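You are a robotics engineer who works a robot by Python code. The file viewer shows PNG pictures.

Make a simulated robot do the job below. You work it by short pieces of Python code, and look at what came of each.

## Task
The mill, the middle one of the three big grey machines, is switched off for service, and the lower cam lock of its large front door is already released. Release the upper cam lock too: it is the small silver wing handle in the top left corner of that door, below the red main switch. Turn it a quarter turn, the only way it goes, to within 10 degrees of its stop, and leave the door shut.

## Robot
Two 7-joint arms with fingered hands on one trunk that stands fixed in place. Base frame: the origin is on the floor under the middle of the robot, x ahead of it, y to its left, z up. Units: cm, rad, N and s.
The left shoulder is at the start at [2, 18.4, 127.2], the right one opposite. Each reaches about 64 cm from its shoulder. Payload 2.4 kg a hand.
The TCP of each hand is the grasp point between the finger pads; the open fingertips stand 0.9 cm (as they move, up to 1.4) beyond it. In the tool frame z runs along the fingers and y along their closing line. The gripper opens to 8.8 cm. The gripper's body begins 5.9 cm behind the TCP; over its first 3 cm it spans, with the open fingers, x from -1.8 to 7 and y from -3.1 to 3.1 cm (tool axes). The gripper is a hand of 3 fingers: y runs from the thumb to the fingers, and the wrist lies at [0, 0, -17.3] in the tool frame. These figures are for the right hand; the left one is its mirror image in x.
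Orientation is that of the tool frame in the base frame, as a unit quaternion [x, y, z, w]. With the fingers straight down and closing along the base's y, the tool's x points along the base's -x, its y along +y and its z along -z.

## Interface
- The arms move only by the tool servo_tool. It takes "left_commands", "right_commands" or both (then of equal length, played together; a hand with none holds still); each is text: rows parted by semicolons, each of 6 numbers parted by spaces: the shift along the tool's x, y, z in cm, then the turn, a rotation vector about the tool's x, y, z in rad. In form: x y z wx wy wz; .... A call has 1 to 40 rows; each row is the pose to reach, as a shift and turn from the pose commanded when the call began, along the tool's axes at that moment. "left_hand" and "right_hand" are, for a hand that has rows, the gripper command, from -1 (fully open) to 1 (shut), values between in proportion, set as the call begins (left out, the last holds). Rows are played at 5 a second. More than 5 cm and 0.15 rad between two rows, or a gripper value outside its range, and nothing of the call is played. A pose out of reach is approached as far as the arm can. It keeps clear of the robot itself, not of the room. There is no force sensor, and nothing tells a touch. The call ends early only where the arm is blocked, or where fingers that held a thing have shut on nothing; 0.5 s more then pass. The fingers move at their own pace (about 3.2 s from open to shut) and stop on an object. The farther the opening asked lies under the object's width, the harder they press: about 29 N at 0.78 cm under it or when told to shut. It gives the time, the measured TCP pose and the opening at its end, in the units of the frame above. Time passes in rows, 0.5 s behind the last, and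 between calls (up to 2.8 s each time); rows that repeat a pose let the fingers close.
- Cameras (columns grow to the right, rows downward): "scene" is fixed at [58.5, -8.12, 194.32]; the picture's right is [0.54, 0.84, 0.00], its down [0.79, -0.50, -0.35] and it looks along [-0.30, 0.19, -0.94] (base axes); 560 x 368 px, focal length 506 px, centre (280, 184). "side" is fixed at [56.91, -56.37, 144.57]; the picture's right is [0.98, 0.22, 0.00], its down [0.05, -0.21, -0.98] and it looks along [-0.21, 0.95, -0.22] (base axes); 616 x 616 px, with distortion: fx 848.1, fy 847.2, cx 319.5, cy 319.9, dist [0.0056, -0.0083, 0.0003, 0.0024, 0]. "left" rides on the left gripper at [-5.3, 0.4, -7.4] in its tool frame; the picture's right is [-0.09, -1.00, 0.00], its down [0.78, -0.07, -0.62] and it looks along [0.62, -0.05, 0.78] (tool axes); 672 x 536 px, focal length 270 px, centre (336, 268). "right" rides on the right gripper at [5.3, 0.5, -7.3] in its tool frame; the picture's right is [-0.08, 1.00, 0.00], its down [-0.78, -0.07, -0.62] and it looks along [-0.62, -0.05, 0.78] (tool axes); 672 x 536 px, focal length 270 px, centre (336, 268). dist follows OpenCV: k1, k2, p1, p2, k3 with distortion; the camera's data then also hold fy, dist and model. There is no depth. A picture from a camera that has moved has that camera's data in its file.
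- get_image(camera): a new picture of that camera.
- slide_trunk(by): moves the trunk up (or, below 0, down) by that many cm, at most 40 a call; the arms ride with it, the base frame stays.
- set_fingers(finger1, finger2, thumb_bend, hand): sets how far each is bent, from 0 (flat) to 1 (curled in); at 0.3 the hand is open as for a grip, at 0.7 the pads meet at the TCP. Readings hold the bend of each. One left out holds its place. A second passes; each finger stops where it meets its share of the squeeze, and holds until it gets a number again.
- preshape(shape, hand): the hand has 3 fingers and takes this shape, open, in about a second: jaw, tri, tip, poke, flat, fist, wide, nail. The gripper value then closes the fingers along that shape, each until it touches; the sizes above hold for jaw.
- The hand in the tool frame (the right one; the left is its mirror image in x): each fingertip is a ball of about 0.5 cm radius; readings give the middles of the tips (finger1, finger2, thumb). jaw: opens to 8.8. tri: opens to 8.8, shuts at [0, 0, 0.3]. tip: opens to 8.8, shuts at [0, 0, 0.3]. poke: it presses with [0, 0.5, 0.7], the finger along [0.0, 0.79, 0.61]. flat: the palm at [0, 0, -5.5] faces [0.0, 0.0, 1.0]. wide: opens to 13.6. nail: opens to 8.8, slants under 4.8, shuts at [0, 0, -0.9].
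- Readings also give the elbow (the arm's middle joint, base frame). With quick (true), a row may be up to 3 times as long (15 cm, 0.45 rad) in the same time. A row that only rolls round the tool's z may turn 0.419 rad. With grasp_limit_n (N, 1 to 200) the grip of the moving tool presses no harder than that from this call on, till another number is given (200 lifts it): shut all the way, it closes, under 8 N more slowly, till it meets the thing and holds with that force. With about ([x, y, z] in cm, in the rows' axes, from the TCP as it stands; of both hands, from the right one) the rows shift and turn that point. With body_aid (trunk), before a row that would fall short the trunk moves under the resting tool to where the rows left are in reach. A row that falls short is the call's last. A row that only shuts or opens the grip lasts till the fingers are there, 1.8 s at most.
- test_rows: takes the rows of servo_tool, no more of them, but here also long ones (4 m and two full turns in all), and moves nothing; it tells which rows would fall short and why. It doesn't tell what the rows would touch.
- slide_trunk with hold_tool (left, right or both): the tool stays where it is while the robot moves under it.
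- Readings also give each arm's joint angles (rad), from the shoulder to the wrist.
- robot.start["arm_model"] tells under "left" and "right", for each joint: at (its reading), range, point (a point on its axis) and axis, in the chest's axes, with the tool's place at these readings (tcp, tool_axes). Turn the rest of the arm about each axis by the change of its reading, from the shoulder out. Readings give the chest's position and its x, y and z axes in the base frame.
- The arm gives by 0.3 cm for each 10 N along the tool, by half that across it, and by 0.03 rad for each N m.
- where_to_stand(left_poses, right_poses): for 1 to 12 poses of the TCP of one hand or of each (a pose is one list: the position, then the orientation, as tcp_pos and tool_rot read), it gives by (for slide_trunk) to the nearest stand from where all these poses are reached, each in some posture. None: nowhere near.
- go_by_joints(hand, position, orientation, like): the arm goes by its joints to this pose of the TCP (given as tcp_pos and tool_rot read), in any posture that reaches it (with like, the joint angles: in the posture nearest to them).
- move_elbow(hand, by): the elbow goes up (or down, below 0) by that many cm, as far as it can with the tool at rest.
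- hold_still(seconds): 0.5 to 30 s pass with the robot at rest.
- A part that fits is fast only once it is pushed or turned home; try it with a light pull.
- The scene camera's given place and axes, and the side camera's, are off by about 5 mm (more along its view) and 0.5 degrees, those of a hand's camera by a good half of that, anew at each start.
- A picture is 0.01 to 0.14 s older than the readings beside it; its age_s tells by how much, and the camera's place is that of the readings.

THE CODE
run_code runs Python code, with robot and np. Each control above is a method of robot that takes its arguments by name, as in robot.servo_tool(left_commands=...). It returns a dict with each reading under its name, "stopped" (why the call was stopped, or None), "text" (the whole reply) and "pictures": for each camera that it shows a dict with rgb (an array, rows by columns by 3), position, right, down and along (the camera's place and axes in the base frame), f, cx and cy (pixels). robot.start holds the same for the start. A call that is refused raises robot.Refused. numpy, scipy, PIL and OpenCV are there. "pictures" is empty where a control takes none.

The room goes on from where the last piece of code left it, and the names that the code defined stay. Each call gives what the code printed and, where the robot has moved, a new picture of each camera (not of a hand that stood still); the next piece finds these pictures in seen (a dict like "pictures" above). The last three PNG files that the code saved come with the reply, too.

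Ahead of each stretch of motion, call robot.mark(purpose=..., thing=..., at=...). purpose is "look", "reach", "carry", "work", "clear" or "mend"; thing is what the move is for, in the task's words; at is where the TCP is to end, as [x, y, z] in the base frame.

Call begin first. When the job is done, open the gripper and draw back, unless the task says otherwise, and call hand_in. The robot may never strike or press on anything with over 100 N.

Request:
begin()

```text
The code runs in /workdir/runs/start0.
time: 0.0
left_tcp_pos: [33.78, 19.65, 135.65]
left_tool_rot: [0.0, 1.0, 0.0, -0.001]
left_grip_width: 8.79
left_shape: jaw
left_bend: [0.3, 0.3, 0.3]
left_fingertips: [[-0.8, 4.91, 0.31], [0.79, 4.9, 0.35], [0.02, -5.01, 0.25]]
left_joint angles: [2.812, -0.131, -0.255, 1.208, 0.202, -1.641, 1.382]
left_elbow: [11.84, 15.98, 149.27]
right_tcp_pos: [35.55, -12.09, 140.31]
right_tool_rot: [-0.001, 1.0, 0.0, 0.001]
right_grip_width: 8.78
right_shape: jaw
right_bend: [0.3, 0.3, 0.3]
right_fingertips: [[0.74, 4.89, 0.4], [-0.81, 4.94, 0.34], [0.06, -5.05, 0.36]]
right_joint angles: [2.567, -0.065, 0.29, 0.557, -0.115, -2.011, -1.342]
right_elbow: [17.06, -16.18, 145.98]
trunk travel left (down, up): [-48.5, 34.5]
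chest position: [-0.03, 0.01, 127.21]
chest axes: [[1.0, 0.0002, -0.0002], [-0.0002, 1.0, 0.0], [0.0002, 0.0, 1.0]]
at 0 s; pictures: scene, right, left, side
```

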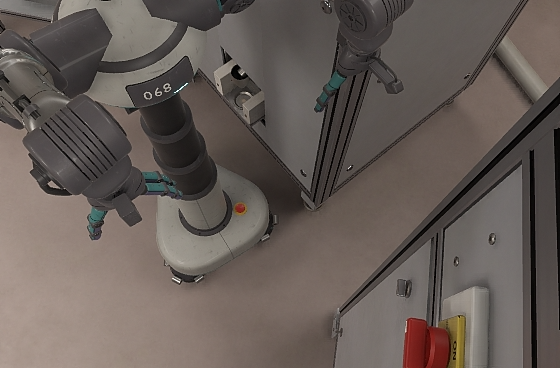

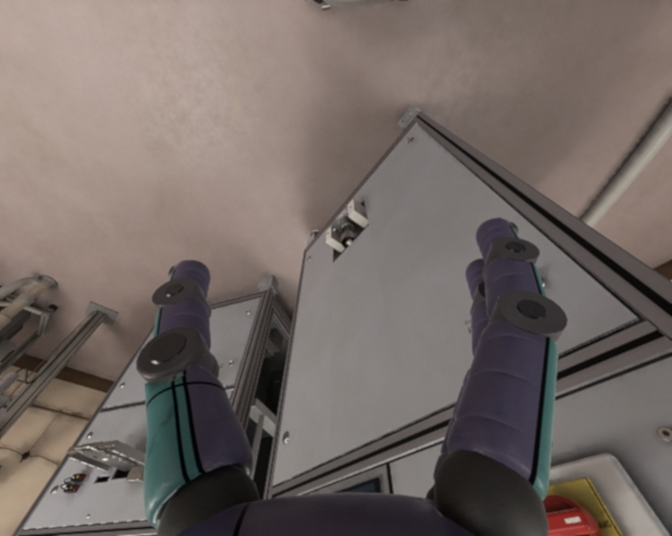

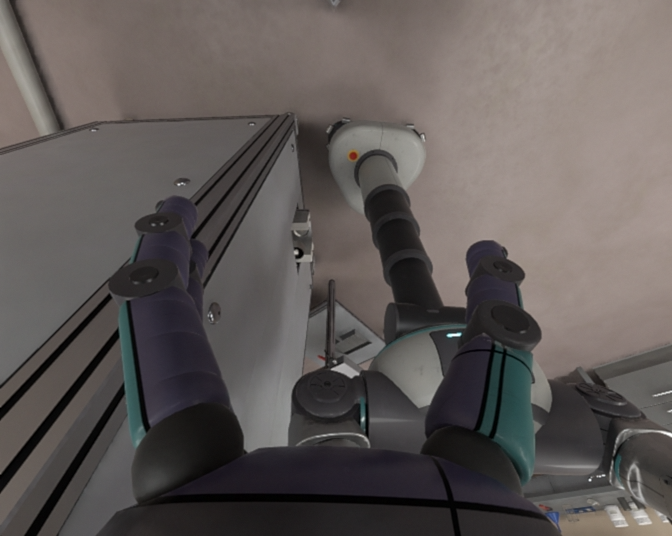

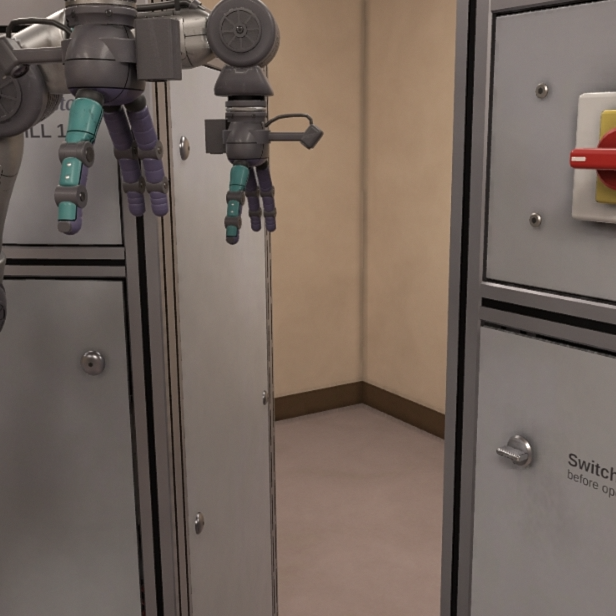

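```python
from PIL import Image
import cv2, json
print(robot.start.keys())
P=robot.start['pictures']
for k,v in P.items():
    print(k,{a:b for a,b in v.items() if a!='rgb'})
print(robot.start['arm_model'])
def crop(p,box,s,name):
    im=Image.fromarray(p['rgb'] if isinstance(p,dict) else p).crop(box)
    im=im.resize((im.width*s,im.height*s),Image.BICUBIC); im.save(name)
crop(P['side'],(480,415,560,485),12,'a.png')
crop(P['scene'],(375,260,435,320),14,'b.png')
crop(P['scene'],(300,80,560,368),4,'c.png')
```

```text
dict_keys(['stopped', 'text', 'time', 'left_tcp_pos', 'left_tool_rot', 'left_grip_width', 'left_shape', 'left_bend', 'left_fingertips', 'left_joint angles', 'left_elbow', 'right_tcp_pos', 'right_tool_rot', 'right_grip_width', 'right_shape', 'right_bend', 'right_fingertips', 'right_joint angles', 'right_elbow', 'trunk travel left (down, up)', 'chest position', 'chest axes', 'pictures', 'arm_model'])
scene {'position': array([ 58.5 ,  -8.12, 194.32]), 'right': array([0.5364, 0.844 , 0.    ]), 'down': array([ 0.7892, -0.5016, -0.3545]), 'along': array([-0.2992,  0.1902, -0.9351]), 'f': 505.5, 'cx': 280.0, 'cy': 184.0, 'age_s': 0.013}
right {'position': array([ 30.13, -11.61, 147.54]), 'right': array([ 8.220e-02,  9.966e-01, -6.000e-04]), 'down': array([ 0.7797, -0.064 ,  0.6228]), 'along': array([ 0.6207, -0.0516, -0.7824]), 'f': 269.9, 'cx': 336.0, 'cy': 268.0, 'age_s': 0.019}
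left {'position': array([ 38.99,  20.  , 143.08]), 'right': array([ 8.420e-02, -9.965e-01,  1.000e-04]), 'down': array([-0.7802, -0.0659,  0.622 ]), 'along': array([-0.6198, -0.0525, -0.783 ]), 'f': 269.9, 'cx': 336.0, 'cy': 268.0, 'age_s': 0.03}
side {'position': array([ 56.91, -56.37, 144.57]), 'right': array([0.9763, 0.2165, 0.    ]), 'down': array([ 0.0471, -0.2123, -0.9761]), 'along': array([-0.2114,  0.9529, -0.2174]), 'f': 848.1, 'cx': 319.5, 'cy': 319.9, 'fy': 847.2, 'dist': array([ 0.0056, -0.0083,  0.0003,  0.0024,  0.    ]), 'model': 'radial', 'age_s': 0.021}
{'left': {'at': [2.81207, -0.13073, -0.25464, 1.20724, 0.20263, -1.64078, 1.38213], 'range': [[-1.15192, 2.96706], [-0.40143, 2.56563], [-2.56563, 2.56563], [0.03491, 2.51327], [-2.86234, 2.86234], [-2.00713, 2.00713], [-3.00197, 3.00197]], 'point': [[1.97, 12.32, 0.02], [1.97, 18.43, 0.02], [4.27, 17.5, 6.76], [12.06, 15.97, 21.73], [18.91, 16.74, 24.78], [33.62, 19.55, 25.84], [33.62, 19.55, 20.34]], 'axis': [[0.0, -1.0, 0.0], [-0.9463, 0.0, 0.3234], [-0.3206, 0.1303, -0.9382], [-0.1976, 0.9595, 0.2008], [-0.9798, -0.1871, -0.0701], [0.1876, -0.9823, 0.0001], [-0.0003, 0.0, 1.0]], 'slides': [False, False, False, False, False, False, False], 'tcp': [33.63, 19.55, 8.53], 'tool_axes': [[-1.0, -0.0001, -0.0003], [-0.0001, 1.0, 0.0], [0.0003, 0.0, -1.0]]}, 'right': {'at': [2.56755, -0.06493, 0.28972, 0.55763, -0.11519, -2.0101, -1.34303], 'range': [[-1.15192, 2.96706], [-0.40143, 2.56563], [-2.56563, 2.56563], [0.03491, 2.51327], [-2.86234, 2.86234], [-2.00713, 2.00713], [-3.00197, 3.00197]], 'point': [[1.97, -12.32, 0.02], [1.97, -18.43, 0.02], [5.86, -17.97, 6.04], [17.01, -16.13, 18.67], [22.21, -15.22, 24.04], [35.43, -12.13, 30.46], [35.44, -12.13, 24.96]], 'axis': [[0.0, -1.0, 0.0], [0.8398, 0.0, -0.5429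], [0.5417, 0.0649, 0.838], [-0.2737, 0.9563, 0.1029], [0.8802, 0.2059, 0.4276], [0.2273, -0.9738, 0.0011], [0.0027, -0.0005, -1.0]], 'slides': [False, False, False, False, False, False, False], 'tcp': [35.48, -12.14, 13.15], 'tool_axes': [[-1.0, -0.0015, -0.0027], [-0.0015, 1.0, -0.0005], [0.0027, -0.0005, -1.0]]}}
at 0 s; pictures: a.png, b.png, c.png
```

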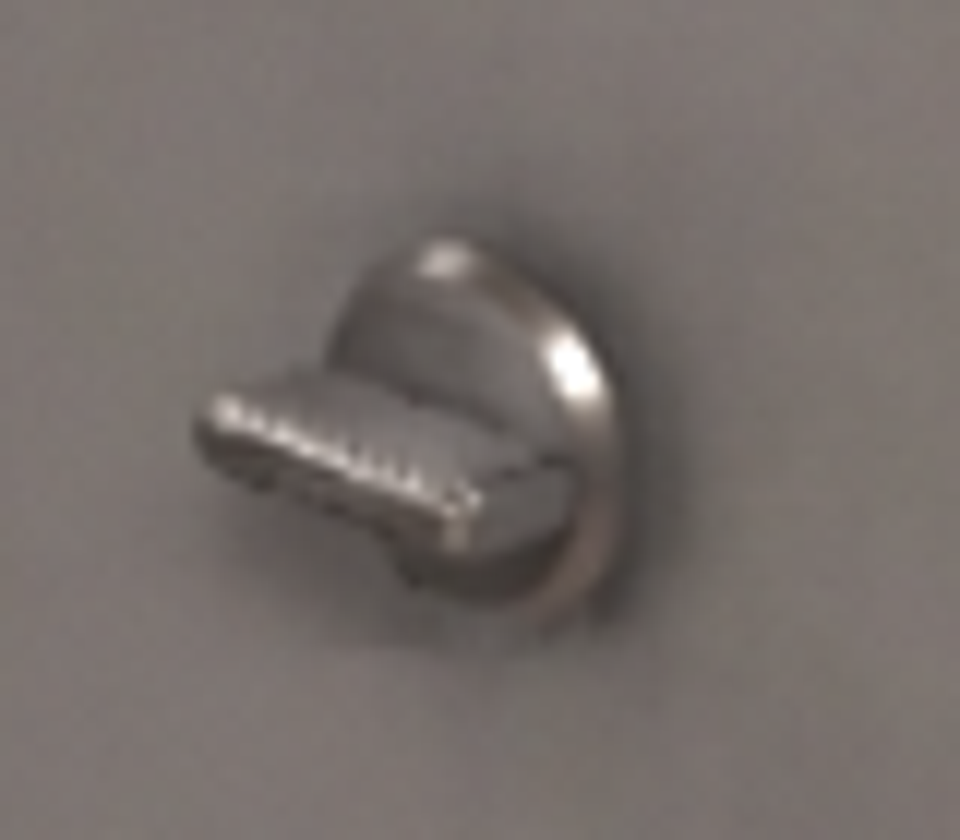

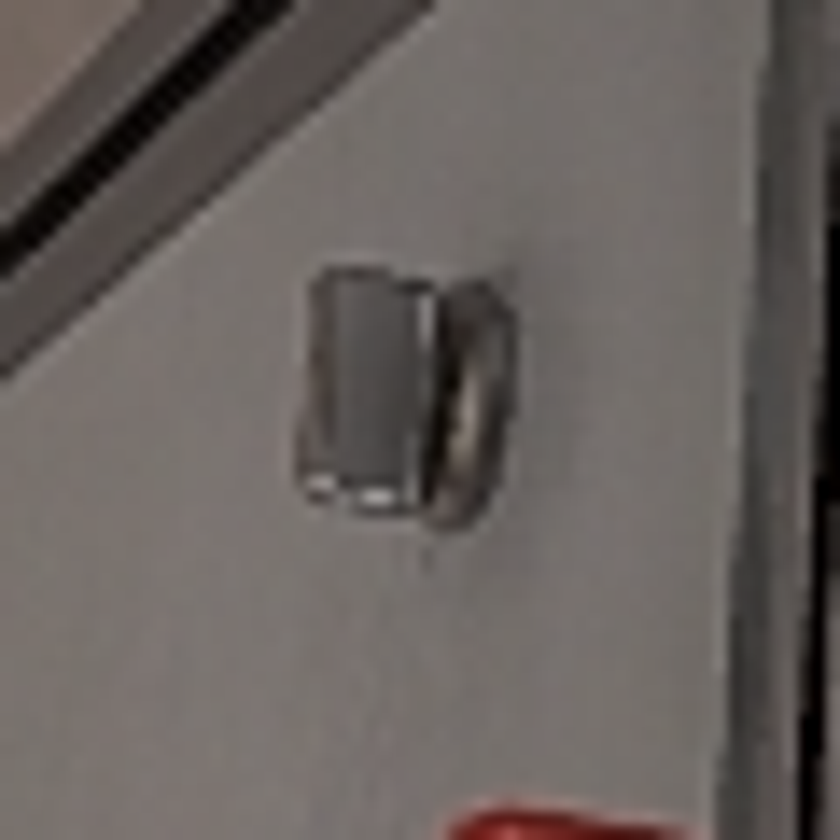

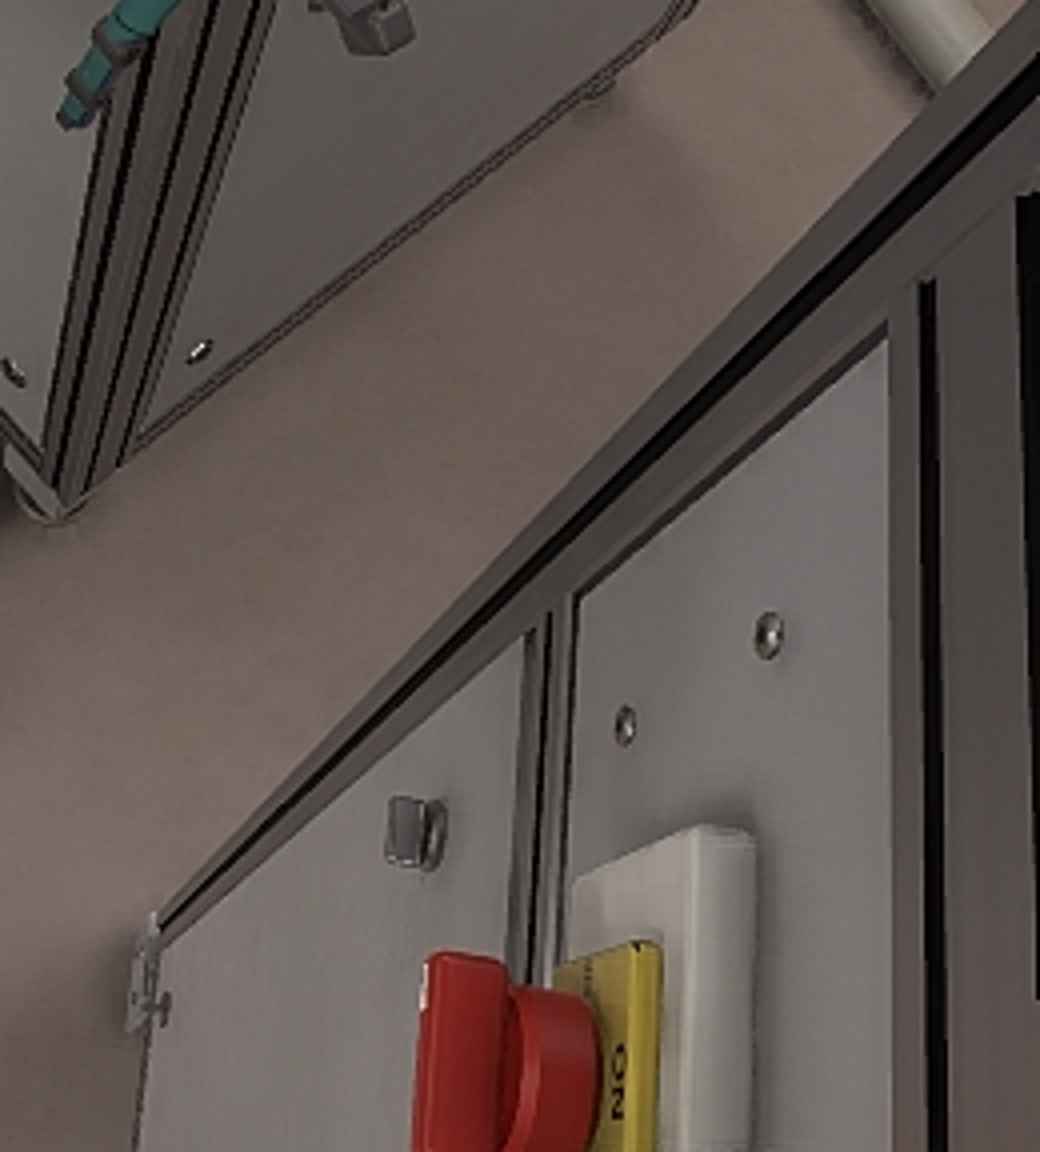

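```python
from scipy.spatial.transform import Rotation as Rot
np.set_printoptions(precision=3,suppress=True)
def ray(p,u,v):
    if 'dist' in p:
        K=np.array([[p['f'],0,p['cx']],[0,p['fy'],p['cy']],[0,0,1]])
        x,y=cv2.undistortPoints(np.array([[[u,v]]],float),K,np.array(p['dist']))[0,0]
    else:
        x,y=(u-p['cx'])/p['f'],(v-p['cy'])/p['f']
    d=x*np.array(p['right'])+y*np.array(p['down'])+np.array(p['along'])
    return np.array(p['position']),d/np.linalg.norm(d)
def tri(*rs):
    A=np.zeros((3,3));b=np.zeros(3)
    for o,d in rs:
        M=np.eye(3)-np.outer(d,d);A+=M;b+=M@o
    X=np.linalg.solve(A,b)
    return X,[round(float(np.linalg.norm(np.cross(X-o,d))),2) for o,d in rs]
def proj(p,X):
    d=np.array(X)-p['position'];z=d@p['along'];x=d@p['right']/z;y=d@p['down']/z
    if 'dist' in p:
        k1,k2,p1,p2,k3=p['dist'];r2=x*x+y*y;s=1+k1*r2+k2*r2*r2
        x,y=x*s+2*p1*x*y+p2*(r2+2*x*x),y*s+p1*(r2+2*y*y)+2*p2*x*y
    return np.array([p['cx']+p['f']*x,p['cy']+p.get('fy',p['f'])*y])
S,D=P['scene'],P['side']
pts={'screwU':((492.25,238.75),(542.5,90.5)),'screwL':((456.25,261.25),(535.8,219.5)),
'wingFL':((398,279.4),(497.9,448.75)),'wingFR':((397.3,295),(518.3,457.1)),
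'wingBR':((405,296),(527,453.2)),'wingBL':((405.7,280.4),(507.5,445.8)),
'panelTL':((522,164),(495.5,15)),'panelBL':((444.5,230.5),(485,278)),'doorTL':((431.5,239),(481,325))}
for k,(a,b) in pts.items():
    X,e=tri(ray(S,*a),ray(D,*b));print(k,X,e,proj(P['right'],X))
crop(P['right'],(372,80,672,536),3,'a.png')
crop(P['side'],(430,0,616,400),3,'b.png')
crop(P['right'],(390,100,440,160),14,'c.png')
```

```text
screwU [ 59.049  15.36  147.695] [0.0, 0.0] [816.381 611.491]
screwL [ 59.038  15.301 137.503] [0.05, 0.05] [658.907 429.071]
wingFL [ 56.774  14.197 117.87 ] [0.18, 0.18] [532.19  272.524]
wingFR [ 58.524  12.71  117.831] [0.13, 0.13] [517.158 282.168]
wingBR [ 59.25   13.568 117.91 ] [0.12, 0.12] [521.776 285.831]
wingBL [ 57.546  15.083 117.875] [0.21, 0.21] [536.592 276.281]
panelTL [ 55.164  18.826 153.905] [0.1, 0.1] [1308.502  914.654]
panelBL [ 55.147  18.884 131.91 ] [0.0, 0.0] [670.56  348.607]
doorTL [ 54.947  18.448 127.747] [0.04, 0.04] [630.447 314.907]
at 0 s; pictures: a.png, b.png, c.png
```

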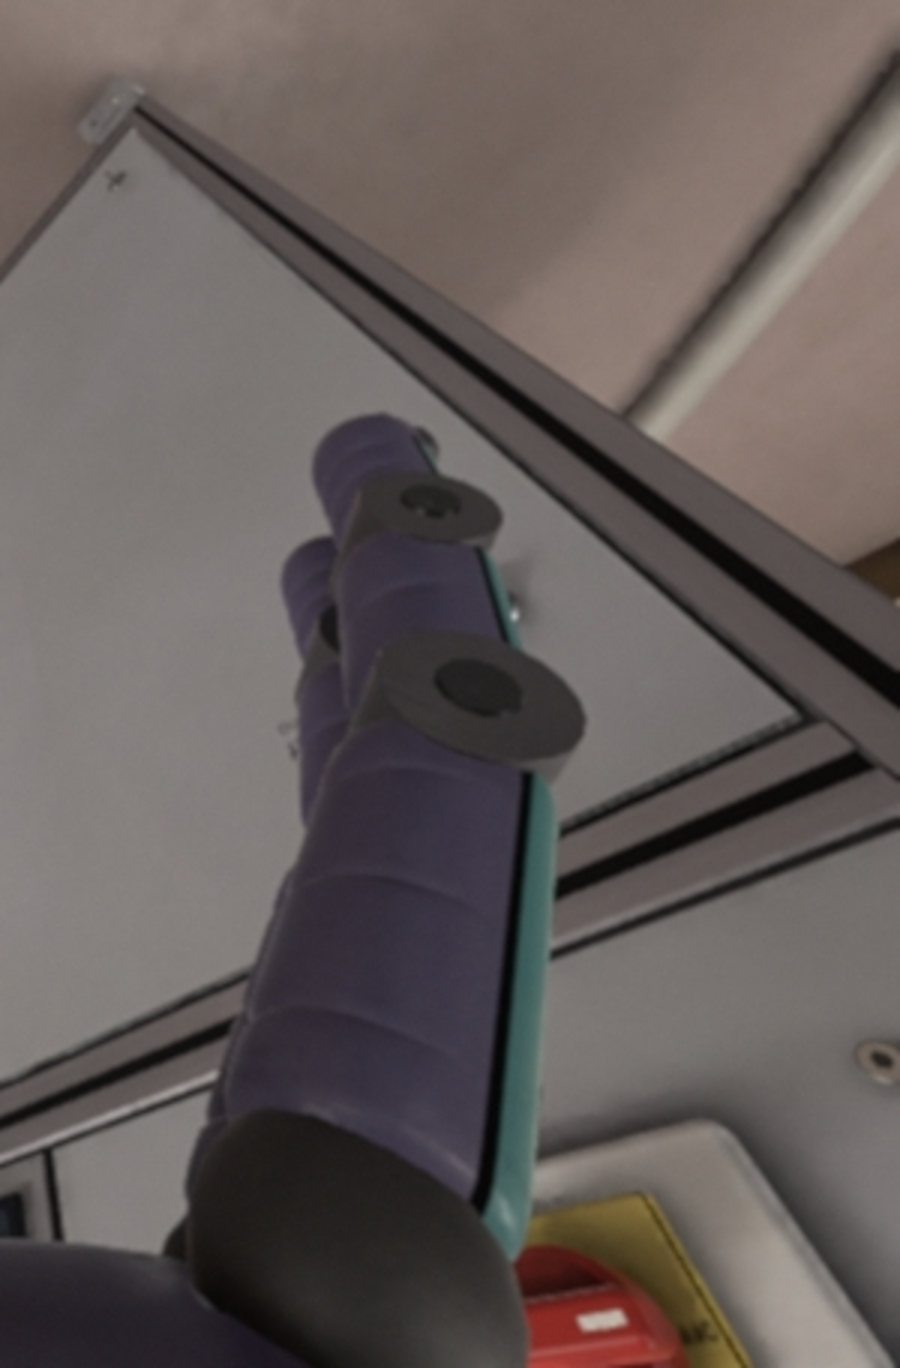

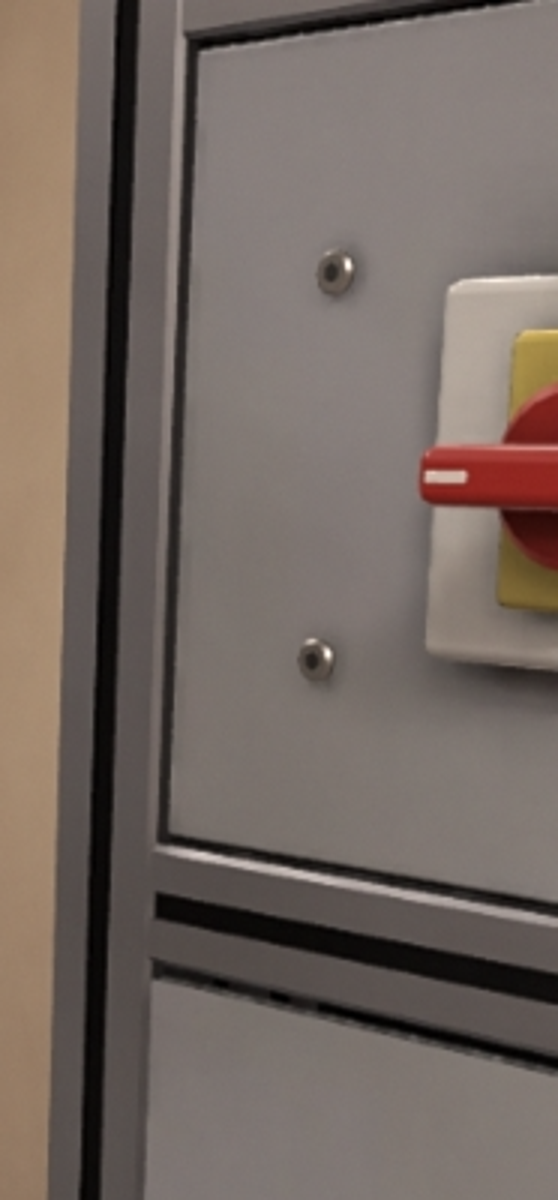

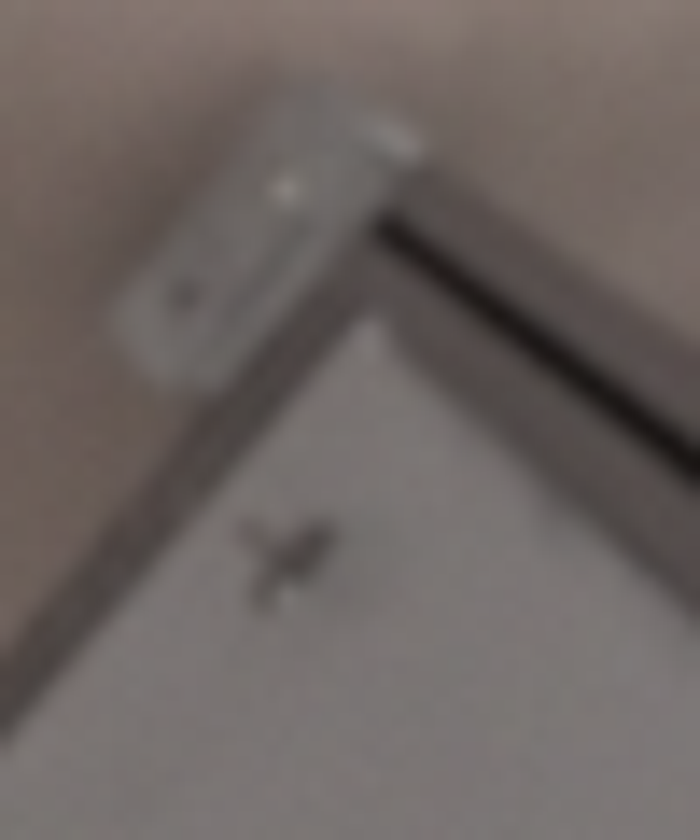

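```python
def hdir(p,a,b):
    n=np.cross(ray(p,*a)[1],ray(p,*b)[1]); d=np.cross(n,[0,0,1]); d/=np.linalg.norm(d)
    if d[0]<0:d=-d
    return np.degrees(np.arctan2(d[1],d[0]))
print('right top',hdir(P['right'],(638,319),(273,486)),'bottom',hdir(P['right'],(416.3,122.5),(306,251)))
print('scene',hdir(S,(522,164),(522.6,367)),hdir(S,(531.8,151),(534.2,367)))
print('side',hdir(D,(481,325),(616,357.3)),hdir(D,(486,277.5),(616,302.5)))
def Rtool(theta,roll=0,pitch=0):
    # roll=0: fingers on top, thumb beneath; roll>0 clockwise seen from behind
    t=np.radians(theta);p=np.radians(pitch)
    z=np.array([np.cos(t)*np.cos(p),np.sin(t)*np.cos(p),np.sin(p)]);x=np.array([-np.sin(t),np.cos(t),0]);y=np.cross(z,x)
    return Rot.from_matrix(np.c_[x,y,z])*Rot.from_rotvec([0,0,np.radians(roll)])
G=np.array([57.75,13.55,117.6])
for th in (50,45,42,40,38,35):
    for rolls in ((0,-45,-90),(0,45,90),(180,135,90),(180,225,270)):
        r=robot.where_to_stand(left_poses=[list(G)+list(Rtool(th,q).as_quat()) for q in rolls])
        print(th,rolls,r['text'][:200].replace('\n',' | '))
r=robot.where_to_stand(right_poses=[list(G)+list(Rtool(50,q).as_quat()) for q in (0,)]);print(r['text'])
crop(D,(40,60,330,260),4,'a.png')
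```

```text
right top -41.76041378896256 bottom -42.46559336914354
scene -41.919318278750545 -41.88933640850647
side -40.81291259004465 -43.23064126690609
50 (0, -45, -90) by: None
50 (0, 45, 90) by: None
50 (180, 135, 90) by: None
50 (180, 225, 270) by: None
45 (0, -45, -90) by: None
45 (0, 45, 90) by: None
45 (180, 135, 90) by: None
45 (180, 225, 270) by: None
42 (0, -45, -90) by: None
42 (0, 45, 90) by: None
42 (180, 135, 90) by: None
42 (180, 225, 270) by: None
40 (0, -45, -90) by: None
40 (0, 45, 90) by: None
40 (180, 135, 90) by: None
40 (180, 225, 270) by: None
38 (0, -45, -90) by: None
38 (0, 45, 90) by: None
38 (180, 135, 90) by: None
38 (180, 225, 270) by: None
35 (0, -45, -90) by: None
35 (0, 45, 90) by: None
35 (180, 135, 90) by: None
35 (180, 225, 270) by: None
by: None
at 0 s; pictures: scene, side, a.png
```

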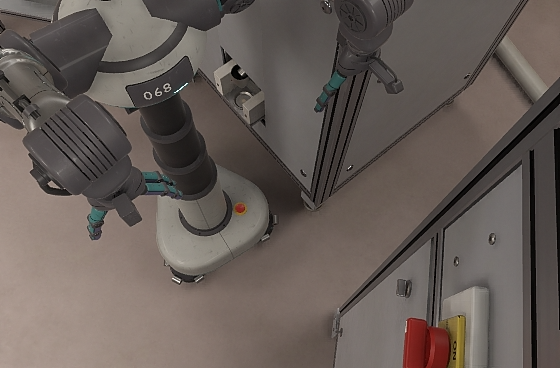

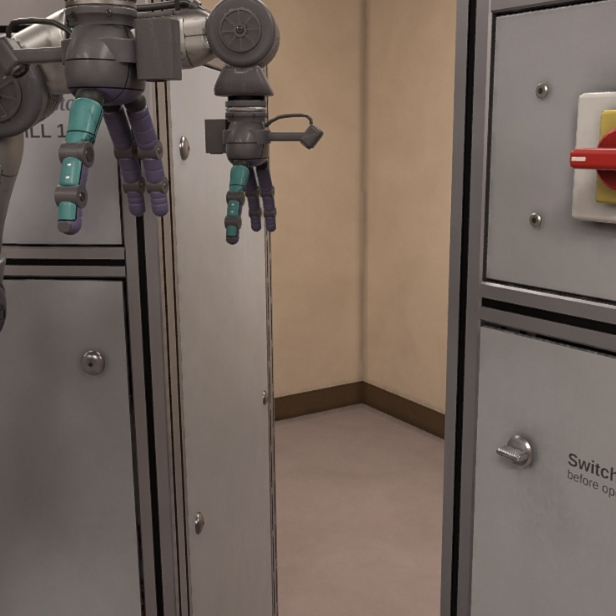

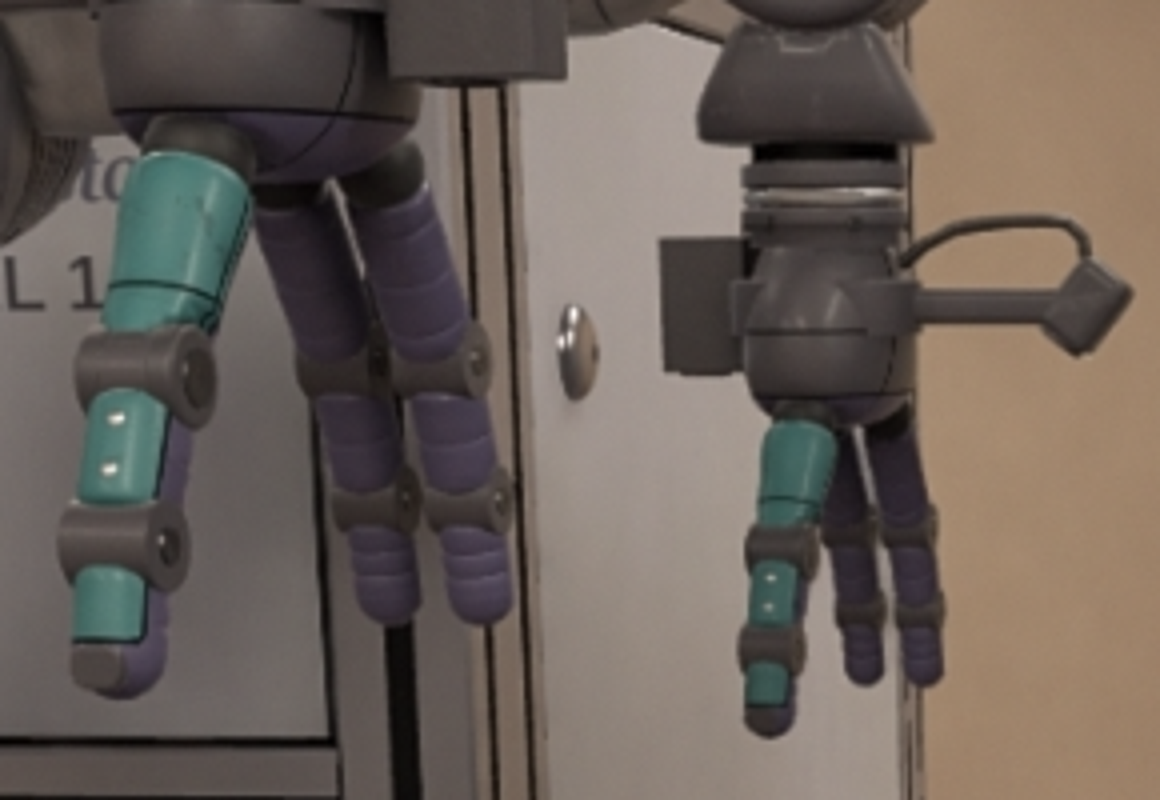

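```python
AM=robot.start['arm_model']
def fk(q,side='left'):
    m=AM[side];R=np.eye(3);t=np.zeros(3);pts=[]
    for i in range(7):
        a=np.array(m['axis'][i]);a=a/np.linalg.norm(a);p=np.array(m['point'][i])
        pts.append(R@p+t)
        Ri=Rot.from_rotvec(a*(q[i]-m['at'][i])).as_matrix()
        t=R@(p-Ri@p)+t;R=R@Ri
    return R@np.array(m['tcp'])+t,R@np.array(m['tool_axes']).T,np.array(pts)
for e in (0.035,0.22,0.35,0.5,0.6,0.7,0.8,1.0):
    q=list(AM['left']['at']);q[3]=e;_,_,pp=fk(q);print(e,np.linalg.norm(pp[5]-pp[1]))
for th in (48,44,40,36,33,30,27,24,20,10,0):
    W=G-17.3*Rtool(th).as_matrix()[:,2]
    out=[]
    for q in (0,-90,90,180):
        r=robot.where_to_stand(left_poses=[list(G)+list(Rtool(th,q).as_quat())]);out.append(r['by'])
    print(th,round(np.hypot(W[0]-1.97,W[1]-18.43),1),out)
for th in (40,35,30,25):
    print('R',th,[robot.where_to_stand(right_poses=[list(G)+list(Rtool(th,q).as_quat())])['by'] for q in (0,180)])
```

```text
0.035 46.091893651694356
0.22 46.304265134627336
0.35 46.21699016177027
0.5 45.87418095203914
0.6 45.502404394441946
0.7 45.01708573086996
0.8 44.41944423456582
1.0 42.89347918457741
48 47.6 [None, None, None, None]
44 46.5 [None, None, None, None]
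40 45.4 [None, None, None, None]
36 44.4 [None, None, None, None]
33 43.7 [-10.0, -10.0, -10.0, -10.0]
30 43.0 [-10.0, -10.0, -10.0, -10.0]
27 42.3 [-10.0, -10.0, -10.0, -10.0]
24 41.7 [-10.0, -10.0, -10.0, -10.0]
20 41.0 [-10.0, -10.0, -10.0, -10.0]
10 39.5 [-10.0, -10.0, -10.0, -10.0]
0 38.8 [-10.0, -10.0, -10.0, -10.0]
R 40 [None, None]
R 35 [None, None]
R 30 [None, None]
R 25 [None, None]
at 0 s; pictures: scene, side
```

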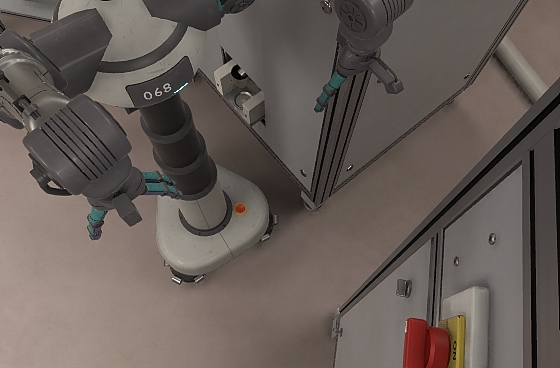

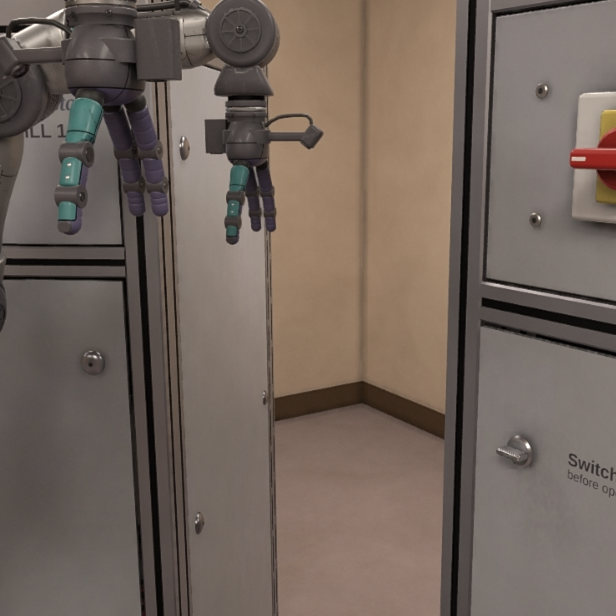

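```python
from scipy.spatial.transform import Slerp
def rows_for(p0,R0,poses):
    out=[]
    for p,R in poses:
        d=R0.inv().apply(np.array(p)-p0);w=(R0.inv()*R).as_rotvec()
        out.append(' '.join('%.4f'%v for v in list(d)+list(w)))
    return '; '.join(out)
def interp(p0,R0,p1,R1,n):
    s=Slerp([0,1],Rot.concatenate([R0,R1]))
    return [(p0+(p1-p0)*t,s(t)) for t in np.linspace(0,1,n+1)[1:]]
p0=np.array(robot.start['left_tcp_pos']);R0=Rot.from_quat(robot.start['left_tool_rot'])
for roll in (0,180): print(roll,(R0.inv()*Rtool(38,roll)).magnitude())
G2=G+[0,0,9.6]
for th in (42,40,38,36):
    R1=Rtool(th);pre=G2-7*R1.as_matrix()[:,2]
    for sg in (-1,1):
        poses=interp(p0,R0,pre,R1,16)+interp(pre,R1,G2,R1,4)+[(G2,Rtool(th,sg*a)) for a in range(10,101,10)]
        try:
            r=robot.test_rows(left_commands=rows_for(p0,R0,poses));print(th,sg,r['text'])
        except robot.Refused as e: print(th,sg,'refused',e)
for p,R in interp(p0,R0,pre,R1,8): print(p,p-17.3*R.as_matrix()[:,2],p+R.apply([-8,0,-7.4]))
```

```text
0 1.7649721249729051
180 2.5125958541624756
42 -1 left hand would fall short: row 29, 30 (row 29: joint 4, 5, 7 at its end (1 is at the shoulder); short by 0.2 cm and 0.14 rad; another posture of the arm reaches the last pose; with body_aid the robot looks for a place from which the rows are in reach)
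left fingertips at the last pose, as now bent (base frame): [[54.6, 17.3, 127.2], [54.7, 17.1, 125.6], [61.2, 10.0, 128.2]]
42 1 every row is in reach
left fingertips at the last pose, as now bent (base frame): [[61.0, 10.2, 125.7], [61.2, 10.0, 127.2], [54.6, 17.3, 128.1]]
40 -1 left hand would fall short: row 29, 30 (row 29: joint 5, 7 at its end (1 is at the shoulder); short by 0.2 cm and 0.227 rad; another posture of the arm reaches the last pose; with body_aid the robot looks for a place from which the rows are in reach)
left fingertips at the last pose, as now bent (base frame): [[54.7, 17.4, 127.2], [54.9, 17.2, 125.6], [61.0, 9.9, 128.2]]
40 1 every row is in reach
left fingertips at the last pose, as now bent (base frame): [[60.9, 10.1, 125.7], [61.1, 9.8, 127.2], [54.7, 17.4, 128.1]]
38 -1 left hand would fall short: row 28, 29, 30 (row 28: joint 5, 7 at its end (1 is at the shoulder); short by 0.1 cm and 0.07 rad; another posture of the arm reaches the last pose; with body_aid the robot looks for a place from which the rows are in reach)
left fingertips at the last pose, as now bent (base frame): [[54.8, 17.5, 127.2], [55.0, 17.3, 125.6], [60.9, 9.8, 128.2]]
38 1 every row is in reach
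left fingertips at the last pose, as now bent (base frame): [[60.8, 9.9, 125.7], [60.9, 9.7, 127.2], [54.9, 17.5, 128.1]]
36 -1 left hand would fall short: row 28, 29, 30 (row 28: joint 5, 7 at its end (1 is at the shoulder); short by 0.1 cm and 0.087 rad; another posture of the arm reaches the last pose; with body_aid the robot looks for a place from which the rows are in reach)
left fingertips at the last pose, as now bent (base frame): [[55.0, 17.6, 127.2], [55.1, 17.4, 125.6], [60.8, 9.6, 128.2]]
36 1 every row is in reach
left fingertips at the last pose, as now bent (base frame): [[60.7, 9.8, 125.7], [60.8, 9.6, 127.2], [55.0, 17.6, 128.1]]
[ 36.068  18.373 134.594] [ 34.38   15.35  151.544] [ 43.28   16.286 142.493]
[ 38.357  17.096 133.537] [ 34.743  11.343 149.448] [ 44.547  12.954 141.492]
[ 40.645  15.82  132.481] [ 34.999   7.766 146.714] [ 45.647   9.757 140.03 ]
[ 42.933  14.543 131.425] [ 35.249   4.732 143.424] [ 46.638   6.788 138.125]
[ 45.222  13.266 130.369] [ 35.592   2.325 139.689] [ 47.583   4.13  135.821]
[ 47.51   11.989 129.312] [ 36.125   0.604 135.64 ] [ 48.55    1.853 133.177]
[ 49.799  10.712 128.256] [ 36.933  -0.411 131.425] [ 49.603   0.005 130.273]
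[ 52.087   9.436 127.2  ] [ 38.091  -0.733 127.2  ] [ 50.802  -1.386 127.2  ]
at 0 s; pictures: scene, side
```

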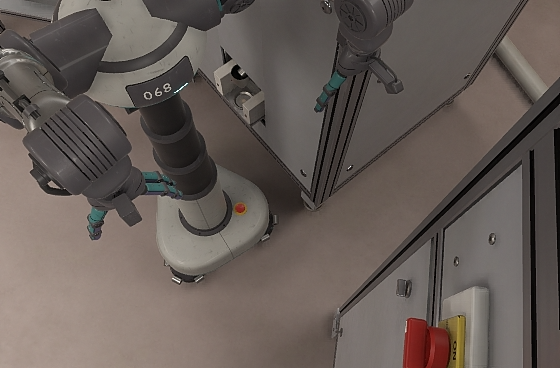

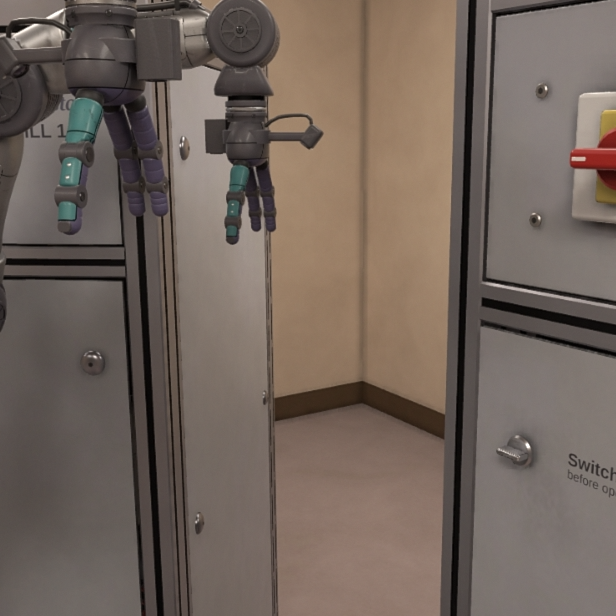

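```python
from scipy.optimize import least_squares
lim=np.array(AM['left']['range']);q0=np.array(AM['left']['at'])
def ik(p,R,qi,chest=np.array([0,0,127.2]),w=0.02):
    def f(q):
        t,M,_=fk(q)
        return np.r_[t+chest-p,20*(Rot.from_matrix(M).inv()*R).as_rotvec(),w*(q-qi)]
    s=least_squares(f,np.clip(qi,lim[:,0]+1e-3,lim[:,1]-1e-3),bounds=(lim[:,0],lim[:,1]))
    return s.x,np.linalg.norm(s.fun[:6])
for roll in (0,180):
    R1=Rtool(39,roll);pre=G2-7*R1.as_matrix()[:,2]
    q=q0.copy();print('roll',roll)
    for i,(p,R) in enumerate(interp(p0,R0,pre,R1,18)+interp(pre,R1,G2,R1,3)):
        q,e=ik(p,R,q)
        if i%3==2:print(q,round(e,2),fk(q)[2][3],fk(q)[2][5])
    for sg in (-1,1):
        poses=interp(p0,R0,pre,R1,18)+interp(pre,R1,G2,R1,4)+[(G2,Rtool(39,roll+sg*a)) for a in range(10,111,10)]
        r=robot.test_rows(left_commands=rows_for(p0,R0,poses));print(sg,r['text'])
print(r.keys())
```

```text
roll 0
[ 2.771 -0.285 -0.231  1.226  0.123 -1.445  1.353] 0.0 [12.706 12.293 20.666] [34.675 13.87  23.733]
[ 2.738 -0.401 -0.153  1.259 -0.042 -1.238  1.414] 0.0 [13.048  9.453 19.407] [35.245  8.663 20.513]
[ 2.679 -0.401  0.062  1.281 -0.477 -1.096  1.664] 0.0 [14.097  8.939 18.514] [35.734  4.326 16.256]
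[ 2.554 -0.401  0.214  1.274 -0.962 -1.081  1.93 ] 0.0 [16.178  8.575 16.758] [36.364  1.077 11.204]
[ 2.37  -0.401  0.3    1.219 -1.426 -1.169  2.113] 0.0 [18.897  8.377 13.862] [37.344 -0.954  5.667]
[ 2.143 -0.401  0.312  1.092 -1.835 -1.275  2.168] 0.0 [21.568  8.348  9.686] [38.854 -1.745 -0.001]
[ 1.905 -0.298  0.234  0.671 -1.883 -1.114  1.959] 0.0 [24.239 10.823  5.062] [44.294  2.66  -0.001]
-1 left hand would fall short: row 30, 31, 32, 33 (row 30: joint 5, 7 at its end (1 is at the shoulder); short by 0.2 cm and 0.052 rad; another posture of the arm reaches the last pose; with body_aid the robot looks for a place from which the rows are in reach)
left fingertips at the last pose, as now bent (base frame): [[54.8, 17.4, 126.4], [55.2, 17.0, 124.9], [60.8, 10.0, 129.0]]
1 every row is in reach
left fingertips at the last pose, as now bent (base frame): [[60.6, 10.3, 124.9], [61.0, 9.9, 126.4], [54.9, 17.3, 129.0]]
roll 180
[ 2.897 -0.183 -0.272  1.443  0.406 -1.246  1.581] 0.0 [10.134 14.77  22.362] [31.835 19.484 23.528]
[ 2.963 -0.269 -0.234  1.696  0.644 -0.795  1.718] 0.0 [ 8.593 12.663 22.427] [30.094 17.686 19.775]
[ 2.959 -0.351 -0.116  1.873  1.001 -0.307  1.758] 0.0 [ 8.607 10.493 21.749] [29.428 14.266 14.912]
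[ 2.828 -0.29   0.142  1.882  1.062  0.331  2.011] 0.0 [11.473 11.247 20.931] [30.493  9.513  9.539]
[ 2.569 -0.401  0.212  1.649  1.257  0.782  2.193] 0.0 [15.928  8.582 16.972] [33.64   3.952  4.349]
[ 2.142 -0.401  0.313  1.091  1.307  1.276  2.168] 0.0 [21.572  8.346  9.676] [38.861 -1.753  0.001]
[ 1.904 -0.298  0.236  0.669  1.258  1.115  1.958] 0.0 [24.24  10.816  5.044] [44.301  2.653  0.001]
-1 left hand would fall short: row 28, 33 (row 28: the arm is stretched; short by 0.2 cm and 4.136 rad; another posture of the arm reaches the last pose; with body_aid the robot looks for a place from which the rows are in reach)
left fingertips at the last pose, as now bent (base frame): [[61.0, 9.9, 128.2], [60.6, 10.3, 129.7], [54.9, 17.3, 125.6]]
1 every row is in reach
left fingertips at the last pose, as now bent (base frame): [[55.2, 17.0, 129.7], [54.8, 17.4, 128.2], [60.8, 10.0, 125.6]]
dict_keys(['stopped', 'text', 'every row is in reach', 'left fingertips at the last pose, as now bent (base frame)', 'pictures'])
at 0 s; pictures: scene, side
```

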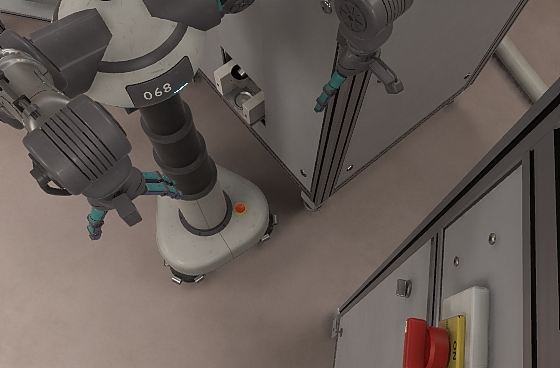

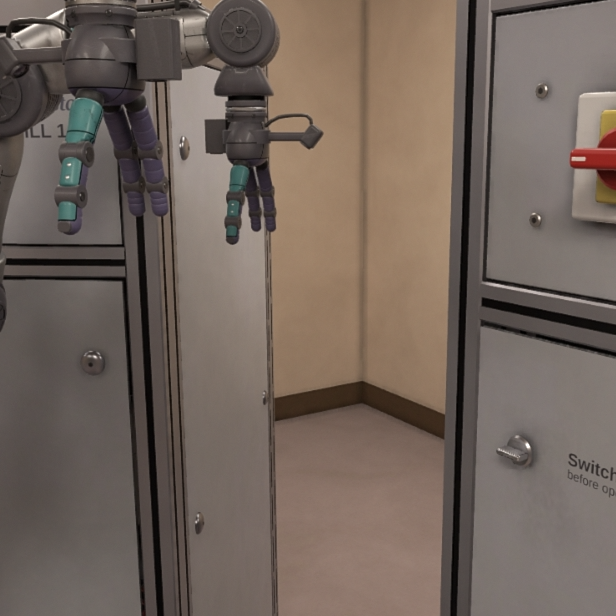

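```python
TH=39
def approach(p0,R0,pre,n):
    s=Slerp([0,1],Rot.concatenate([R0,Rtool(TH,0)]))
    w=np.minimum(1,np.minimum(np.arange(1,n+1),np.arange(n,0,-1))/2.0);ts=np.cumsum(w)/w.sum()
    return [(p0+(pre-p0)*t,s(min(t,1))*Rot.from_rotvec([0,0,np.pi*t])) for t in ts]
R1=Rtool(TH,180);pre=G2-5*R1.as_matrix()[:,2]
ap=approach(p0,R0,pre,31)
print(max((a[1].inv()*b[1]).magnitude() for a,b in zip(ap,ap[1:])))
q=q0.copy()
for i,(p,R) in enumerate(ap):
    q,e=ik(p,R,q)
    if i%5==0:print(q,round(e,2),'wrist',fk(q)[2][5],'cam',p+R.apply([-8,0,-7.4]))
for sg in (-1,1):
    poses=approach(p0,R0,pre,26)+interp(pre,R1,G2,R1,3)+[(G2,Rtool(TH,180+sg*a)) for a in range(10,111,10)]
    r=robot.test_rows(left_commands=rows_for(p0,R0,poses));print(sg,r['text'])
```

```text
0.13870438590173167
[ 2.801 -0.134 -0.24   1.198  0.181 -1.623  1.333] 0.0 wrist [33.941 19.077 25.613] cam [ 42.026  18.805 142.972]
[ 2.769 -0.205 -0.095  1.211 -0.033 -1.425  0.871] 0.0 wrist [35.028 13.552 23.464] cam [ 42.553  10.951 140.718]
[ 2.716 -0.285  0.014  1.231 -0.274 -1.243  0.444] 0.0 wrist [35.842  8.63  20.134] cam [ 40.91    6.013 135.943]
[ 2.634 -0.38   0.066  1.241 -0.54  -1.093  0.056] 0.0 wrist [36.597  4.6   15.788] cam [ 39.069   5.267 130.508]
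[ 2.501 -0.401  0.169  1.221 -0.983 -1.06  -0.235] 0.0 wrist [37.514  1.675 10.673] cam [ 38.671   7.77  126.745]
[ 2.31  -0.401  0.234  1.146 -1.441 -1.13  -0.585] 0.0 wrist [38.799 -0.027  5.105] cam [ 40.291  10.903 125.929]
[ 2.097 -0.401  0.225  1.004 -1.799 -1.2   -1.005] 0.0 wrist [40.417 -0.496 -0.001] cam [ 43.079  11.964 127.2  ]
-1 left hand would fall short: row 21, 35 (row 21: joint 2 at its end (1 is at the shoulder); short by 1.1 cm and 5.585 rad; another posture of the arm reaches the last pose; with body_aid the robot looks for a place from which the rows are in reach)
left fingertips at the last pose, as now bent (base frame): [[61.0, 9.9, 128.2], [60.6, 10.3, 129.7], [54.9, 17.3, 125.6]]
1 left hand would fall short: row 21 (row 21: joint 2 at its end (1 is at the shoulder); short by 1.1 cm and 5.585 rad; another posture of the arm reaches the last pose; with body_aid the robot looks for a place from which the rows are in reach)
left fingertips at the last pose, as now bent (base frame): [[55.2, 17.0, 129.7], [54.8, 17.4, 128.2], [60.8, 10.0, 125.6]]
at 0 s; pictures: scene, side
```

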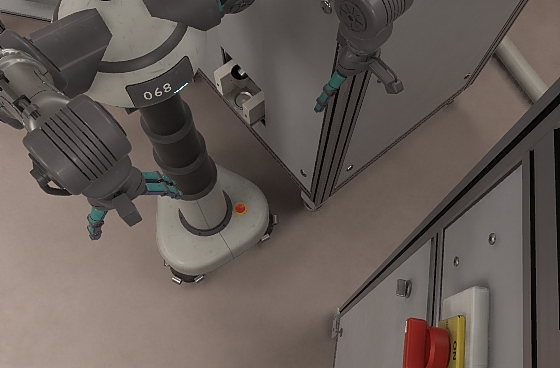

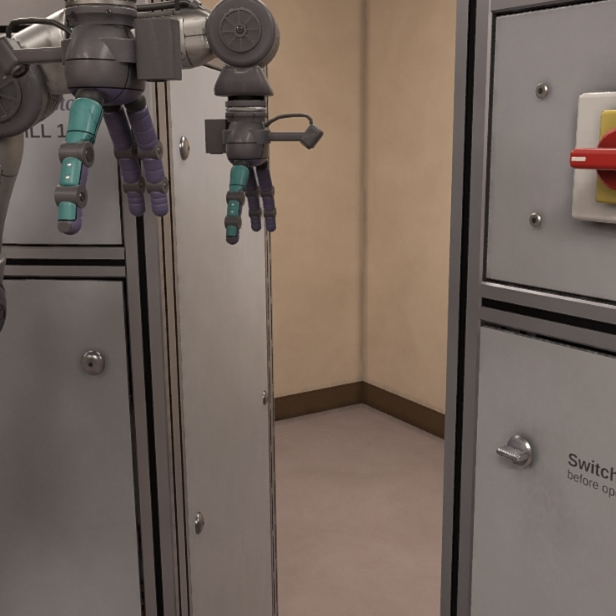

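```python
def rows_arr(p0,R0,poses):
    out=[];wp=np.zeros(3)
    for p,R in poses:
        d=R0.inv().apply(np.array(p)-p0);w=(R0.inv()*R).as_rotvec();a=np.linalg.norm(w)
        if a>1e-6:
            w2=w*(a-2*np.pi)/a
            if np.linalg.norm(w2-wp)<np.linalg.norm(w-wp):w=w2
        wp=w;out.append(np.r_[d,w])
    return np.array(out)
def rows_for(p0,R0,poses):
    return '; '.join(' '.join('%.4f'%v for v in r) for r in rows_arr(p0,R0,poses))
for sg in (-1,1):
    poses=approach(p0,R0,pre,26)+interp(pre,R1,G2,R1,3)+[(G2,Rtool(TH,180+sg*a)) for a in range(10,111,10)]
    r=robot.test_rows(left_commands=rows_for(p0,R0,poses));print(sg,r['text'])
A=rows_arr(p0,R0,ap);print(np.linalg.norm(np.diff(A[:,3:],axis=0),axis=1))
```

```text
-1 every row is in reach
left fingertips at the last pose, as now bent (base frame): [[61.0, 9.9, 128.2], [60.6, 10.3, 129.7], [54.9, 17.3, 125.6]]
1 every row is in reach
left fingertips at the last pose, as now bent (base frame): [[55.2, 17.0, 129.7], [54.8, 17.4, 128.2], [60.8, 10.0, 125.6]]
[0.139 0.139 0.139 0.139 0.139 0.139 0.139 0.139 0.139 0.139 0.14  0.14
 0.14  0.141 0.142 0.143 0.144 0.146 0.149 0.151 0.155 0.159 0.164 0.17
 0.177 0.186 0.195 0.206 0.218 0.114]
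at 0 s; pictures: scene, side
```

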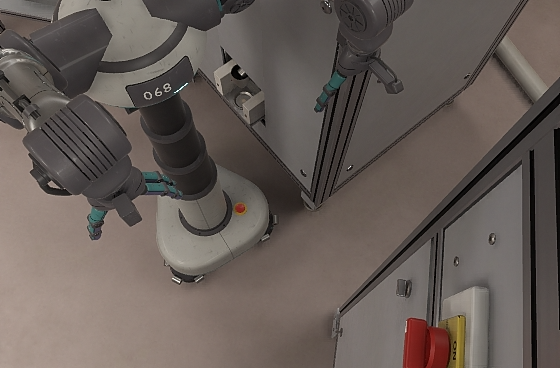

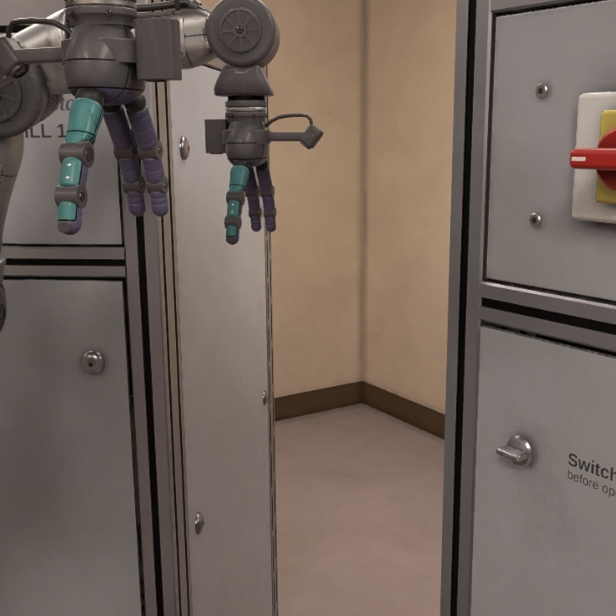

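```python
pre=G-5*R1.as_matrix()[:,2]
robot.mark(purpose='reach',thing='upper cam lock wing handle',at=[float(v) for v in pre])
r=robot.slide_trunk(by=-9.6);print(r['stopped'],r['left_tcp_pos'],r['chest position'])
pc=np.array(r['left_tcp_pos']);Rc=Rot.from_quat(r['left_tool_rot'])
A=np.vstack([np.zeros(6),rows_arr(pc,Rc,approach(pc,Rc,pre,300))])
L=np.r_[0,np.cumsum(np.linalg.norm(np.diff(A[:,3:],axis=0),axis=1))]
n=34;w=np.minimum(1,np.minimum(np.arange(1,n+1),np.arange(n,0,-1))/2.0);ss=np.cumsum(w)/w.sum()*L[-1]
B=np.array([np.interp(ss,L,A[:,k]) for k in range(6)]).T
r=robot.servo_tool(left_commands='; '.join(' '.join('%.4f'%v for v in b) for b in B),left_hand=0.35)
print(r['text']);print(pre,R1.as_quat())
```

```text
None [33.66, 19.53, 126.18] [-0.04, -0.01, 117.5]
time: 8.8
left_tcp_pos: [53.94, 10.34, 117.41]
left_tool_rot: [0.64, -0.303, 0.303, -0.638]
left_grip_width: 2.75
left_shape: jaw
left_bend: [0.57, 0.57, 0.57]
left_fingertips: [[-0.81, 1.89, 0.41], [0.81, 1.86, 0.38], [0.01, -1.98, 0.36]]
left_joint angles: [2.042, -0.271, 0.483, 0.995, -2.047, -1.346, -1.065]
left_elbow: [23.16, 10.8, 125.91]
right_tcp_pos: [35.54, -12.2, 130.42]
right_tool_rot: [-0.001, 1.0, 0.0, 0.001]
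right_grip_width: 8.78
right_shape: jaw
right_bend: [0.3, 0.3, 0.3]
right_fingertips: [[0.74, 4.89, 0.4], [-0.81, 4.94, 0.34], [0.06, -5.05, 0.36]]
right_joint angles: [2.564, -0.066, 0.288, 0.55, -0.113, -2.016, -1.346]
right_elbow: [17.07, -16.21, 136.01]
left joints allow a turn about the tool's z of: [1.92, -4.363]
trunk travel left (down, up): [-38.9, 44.1]
chest position: [0.12, -0.01, 117.46]
chest axes: [[1.0, 0.0, -0.0002], [0.0, 1.0, 0.0001], [0.0002, -0.0001, 1.0]]
[ 53.864  10.403 117.6  ] [ 0.638 -0.304  0.304 -0.638]
at 9 s; pictures: scene, right, left, side
```

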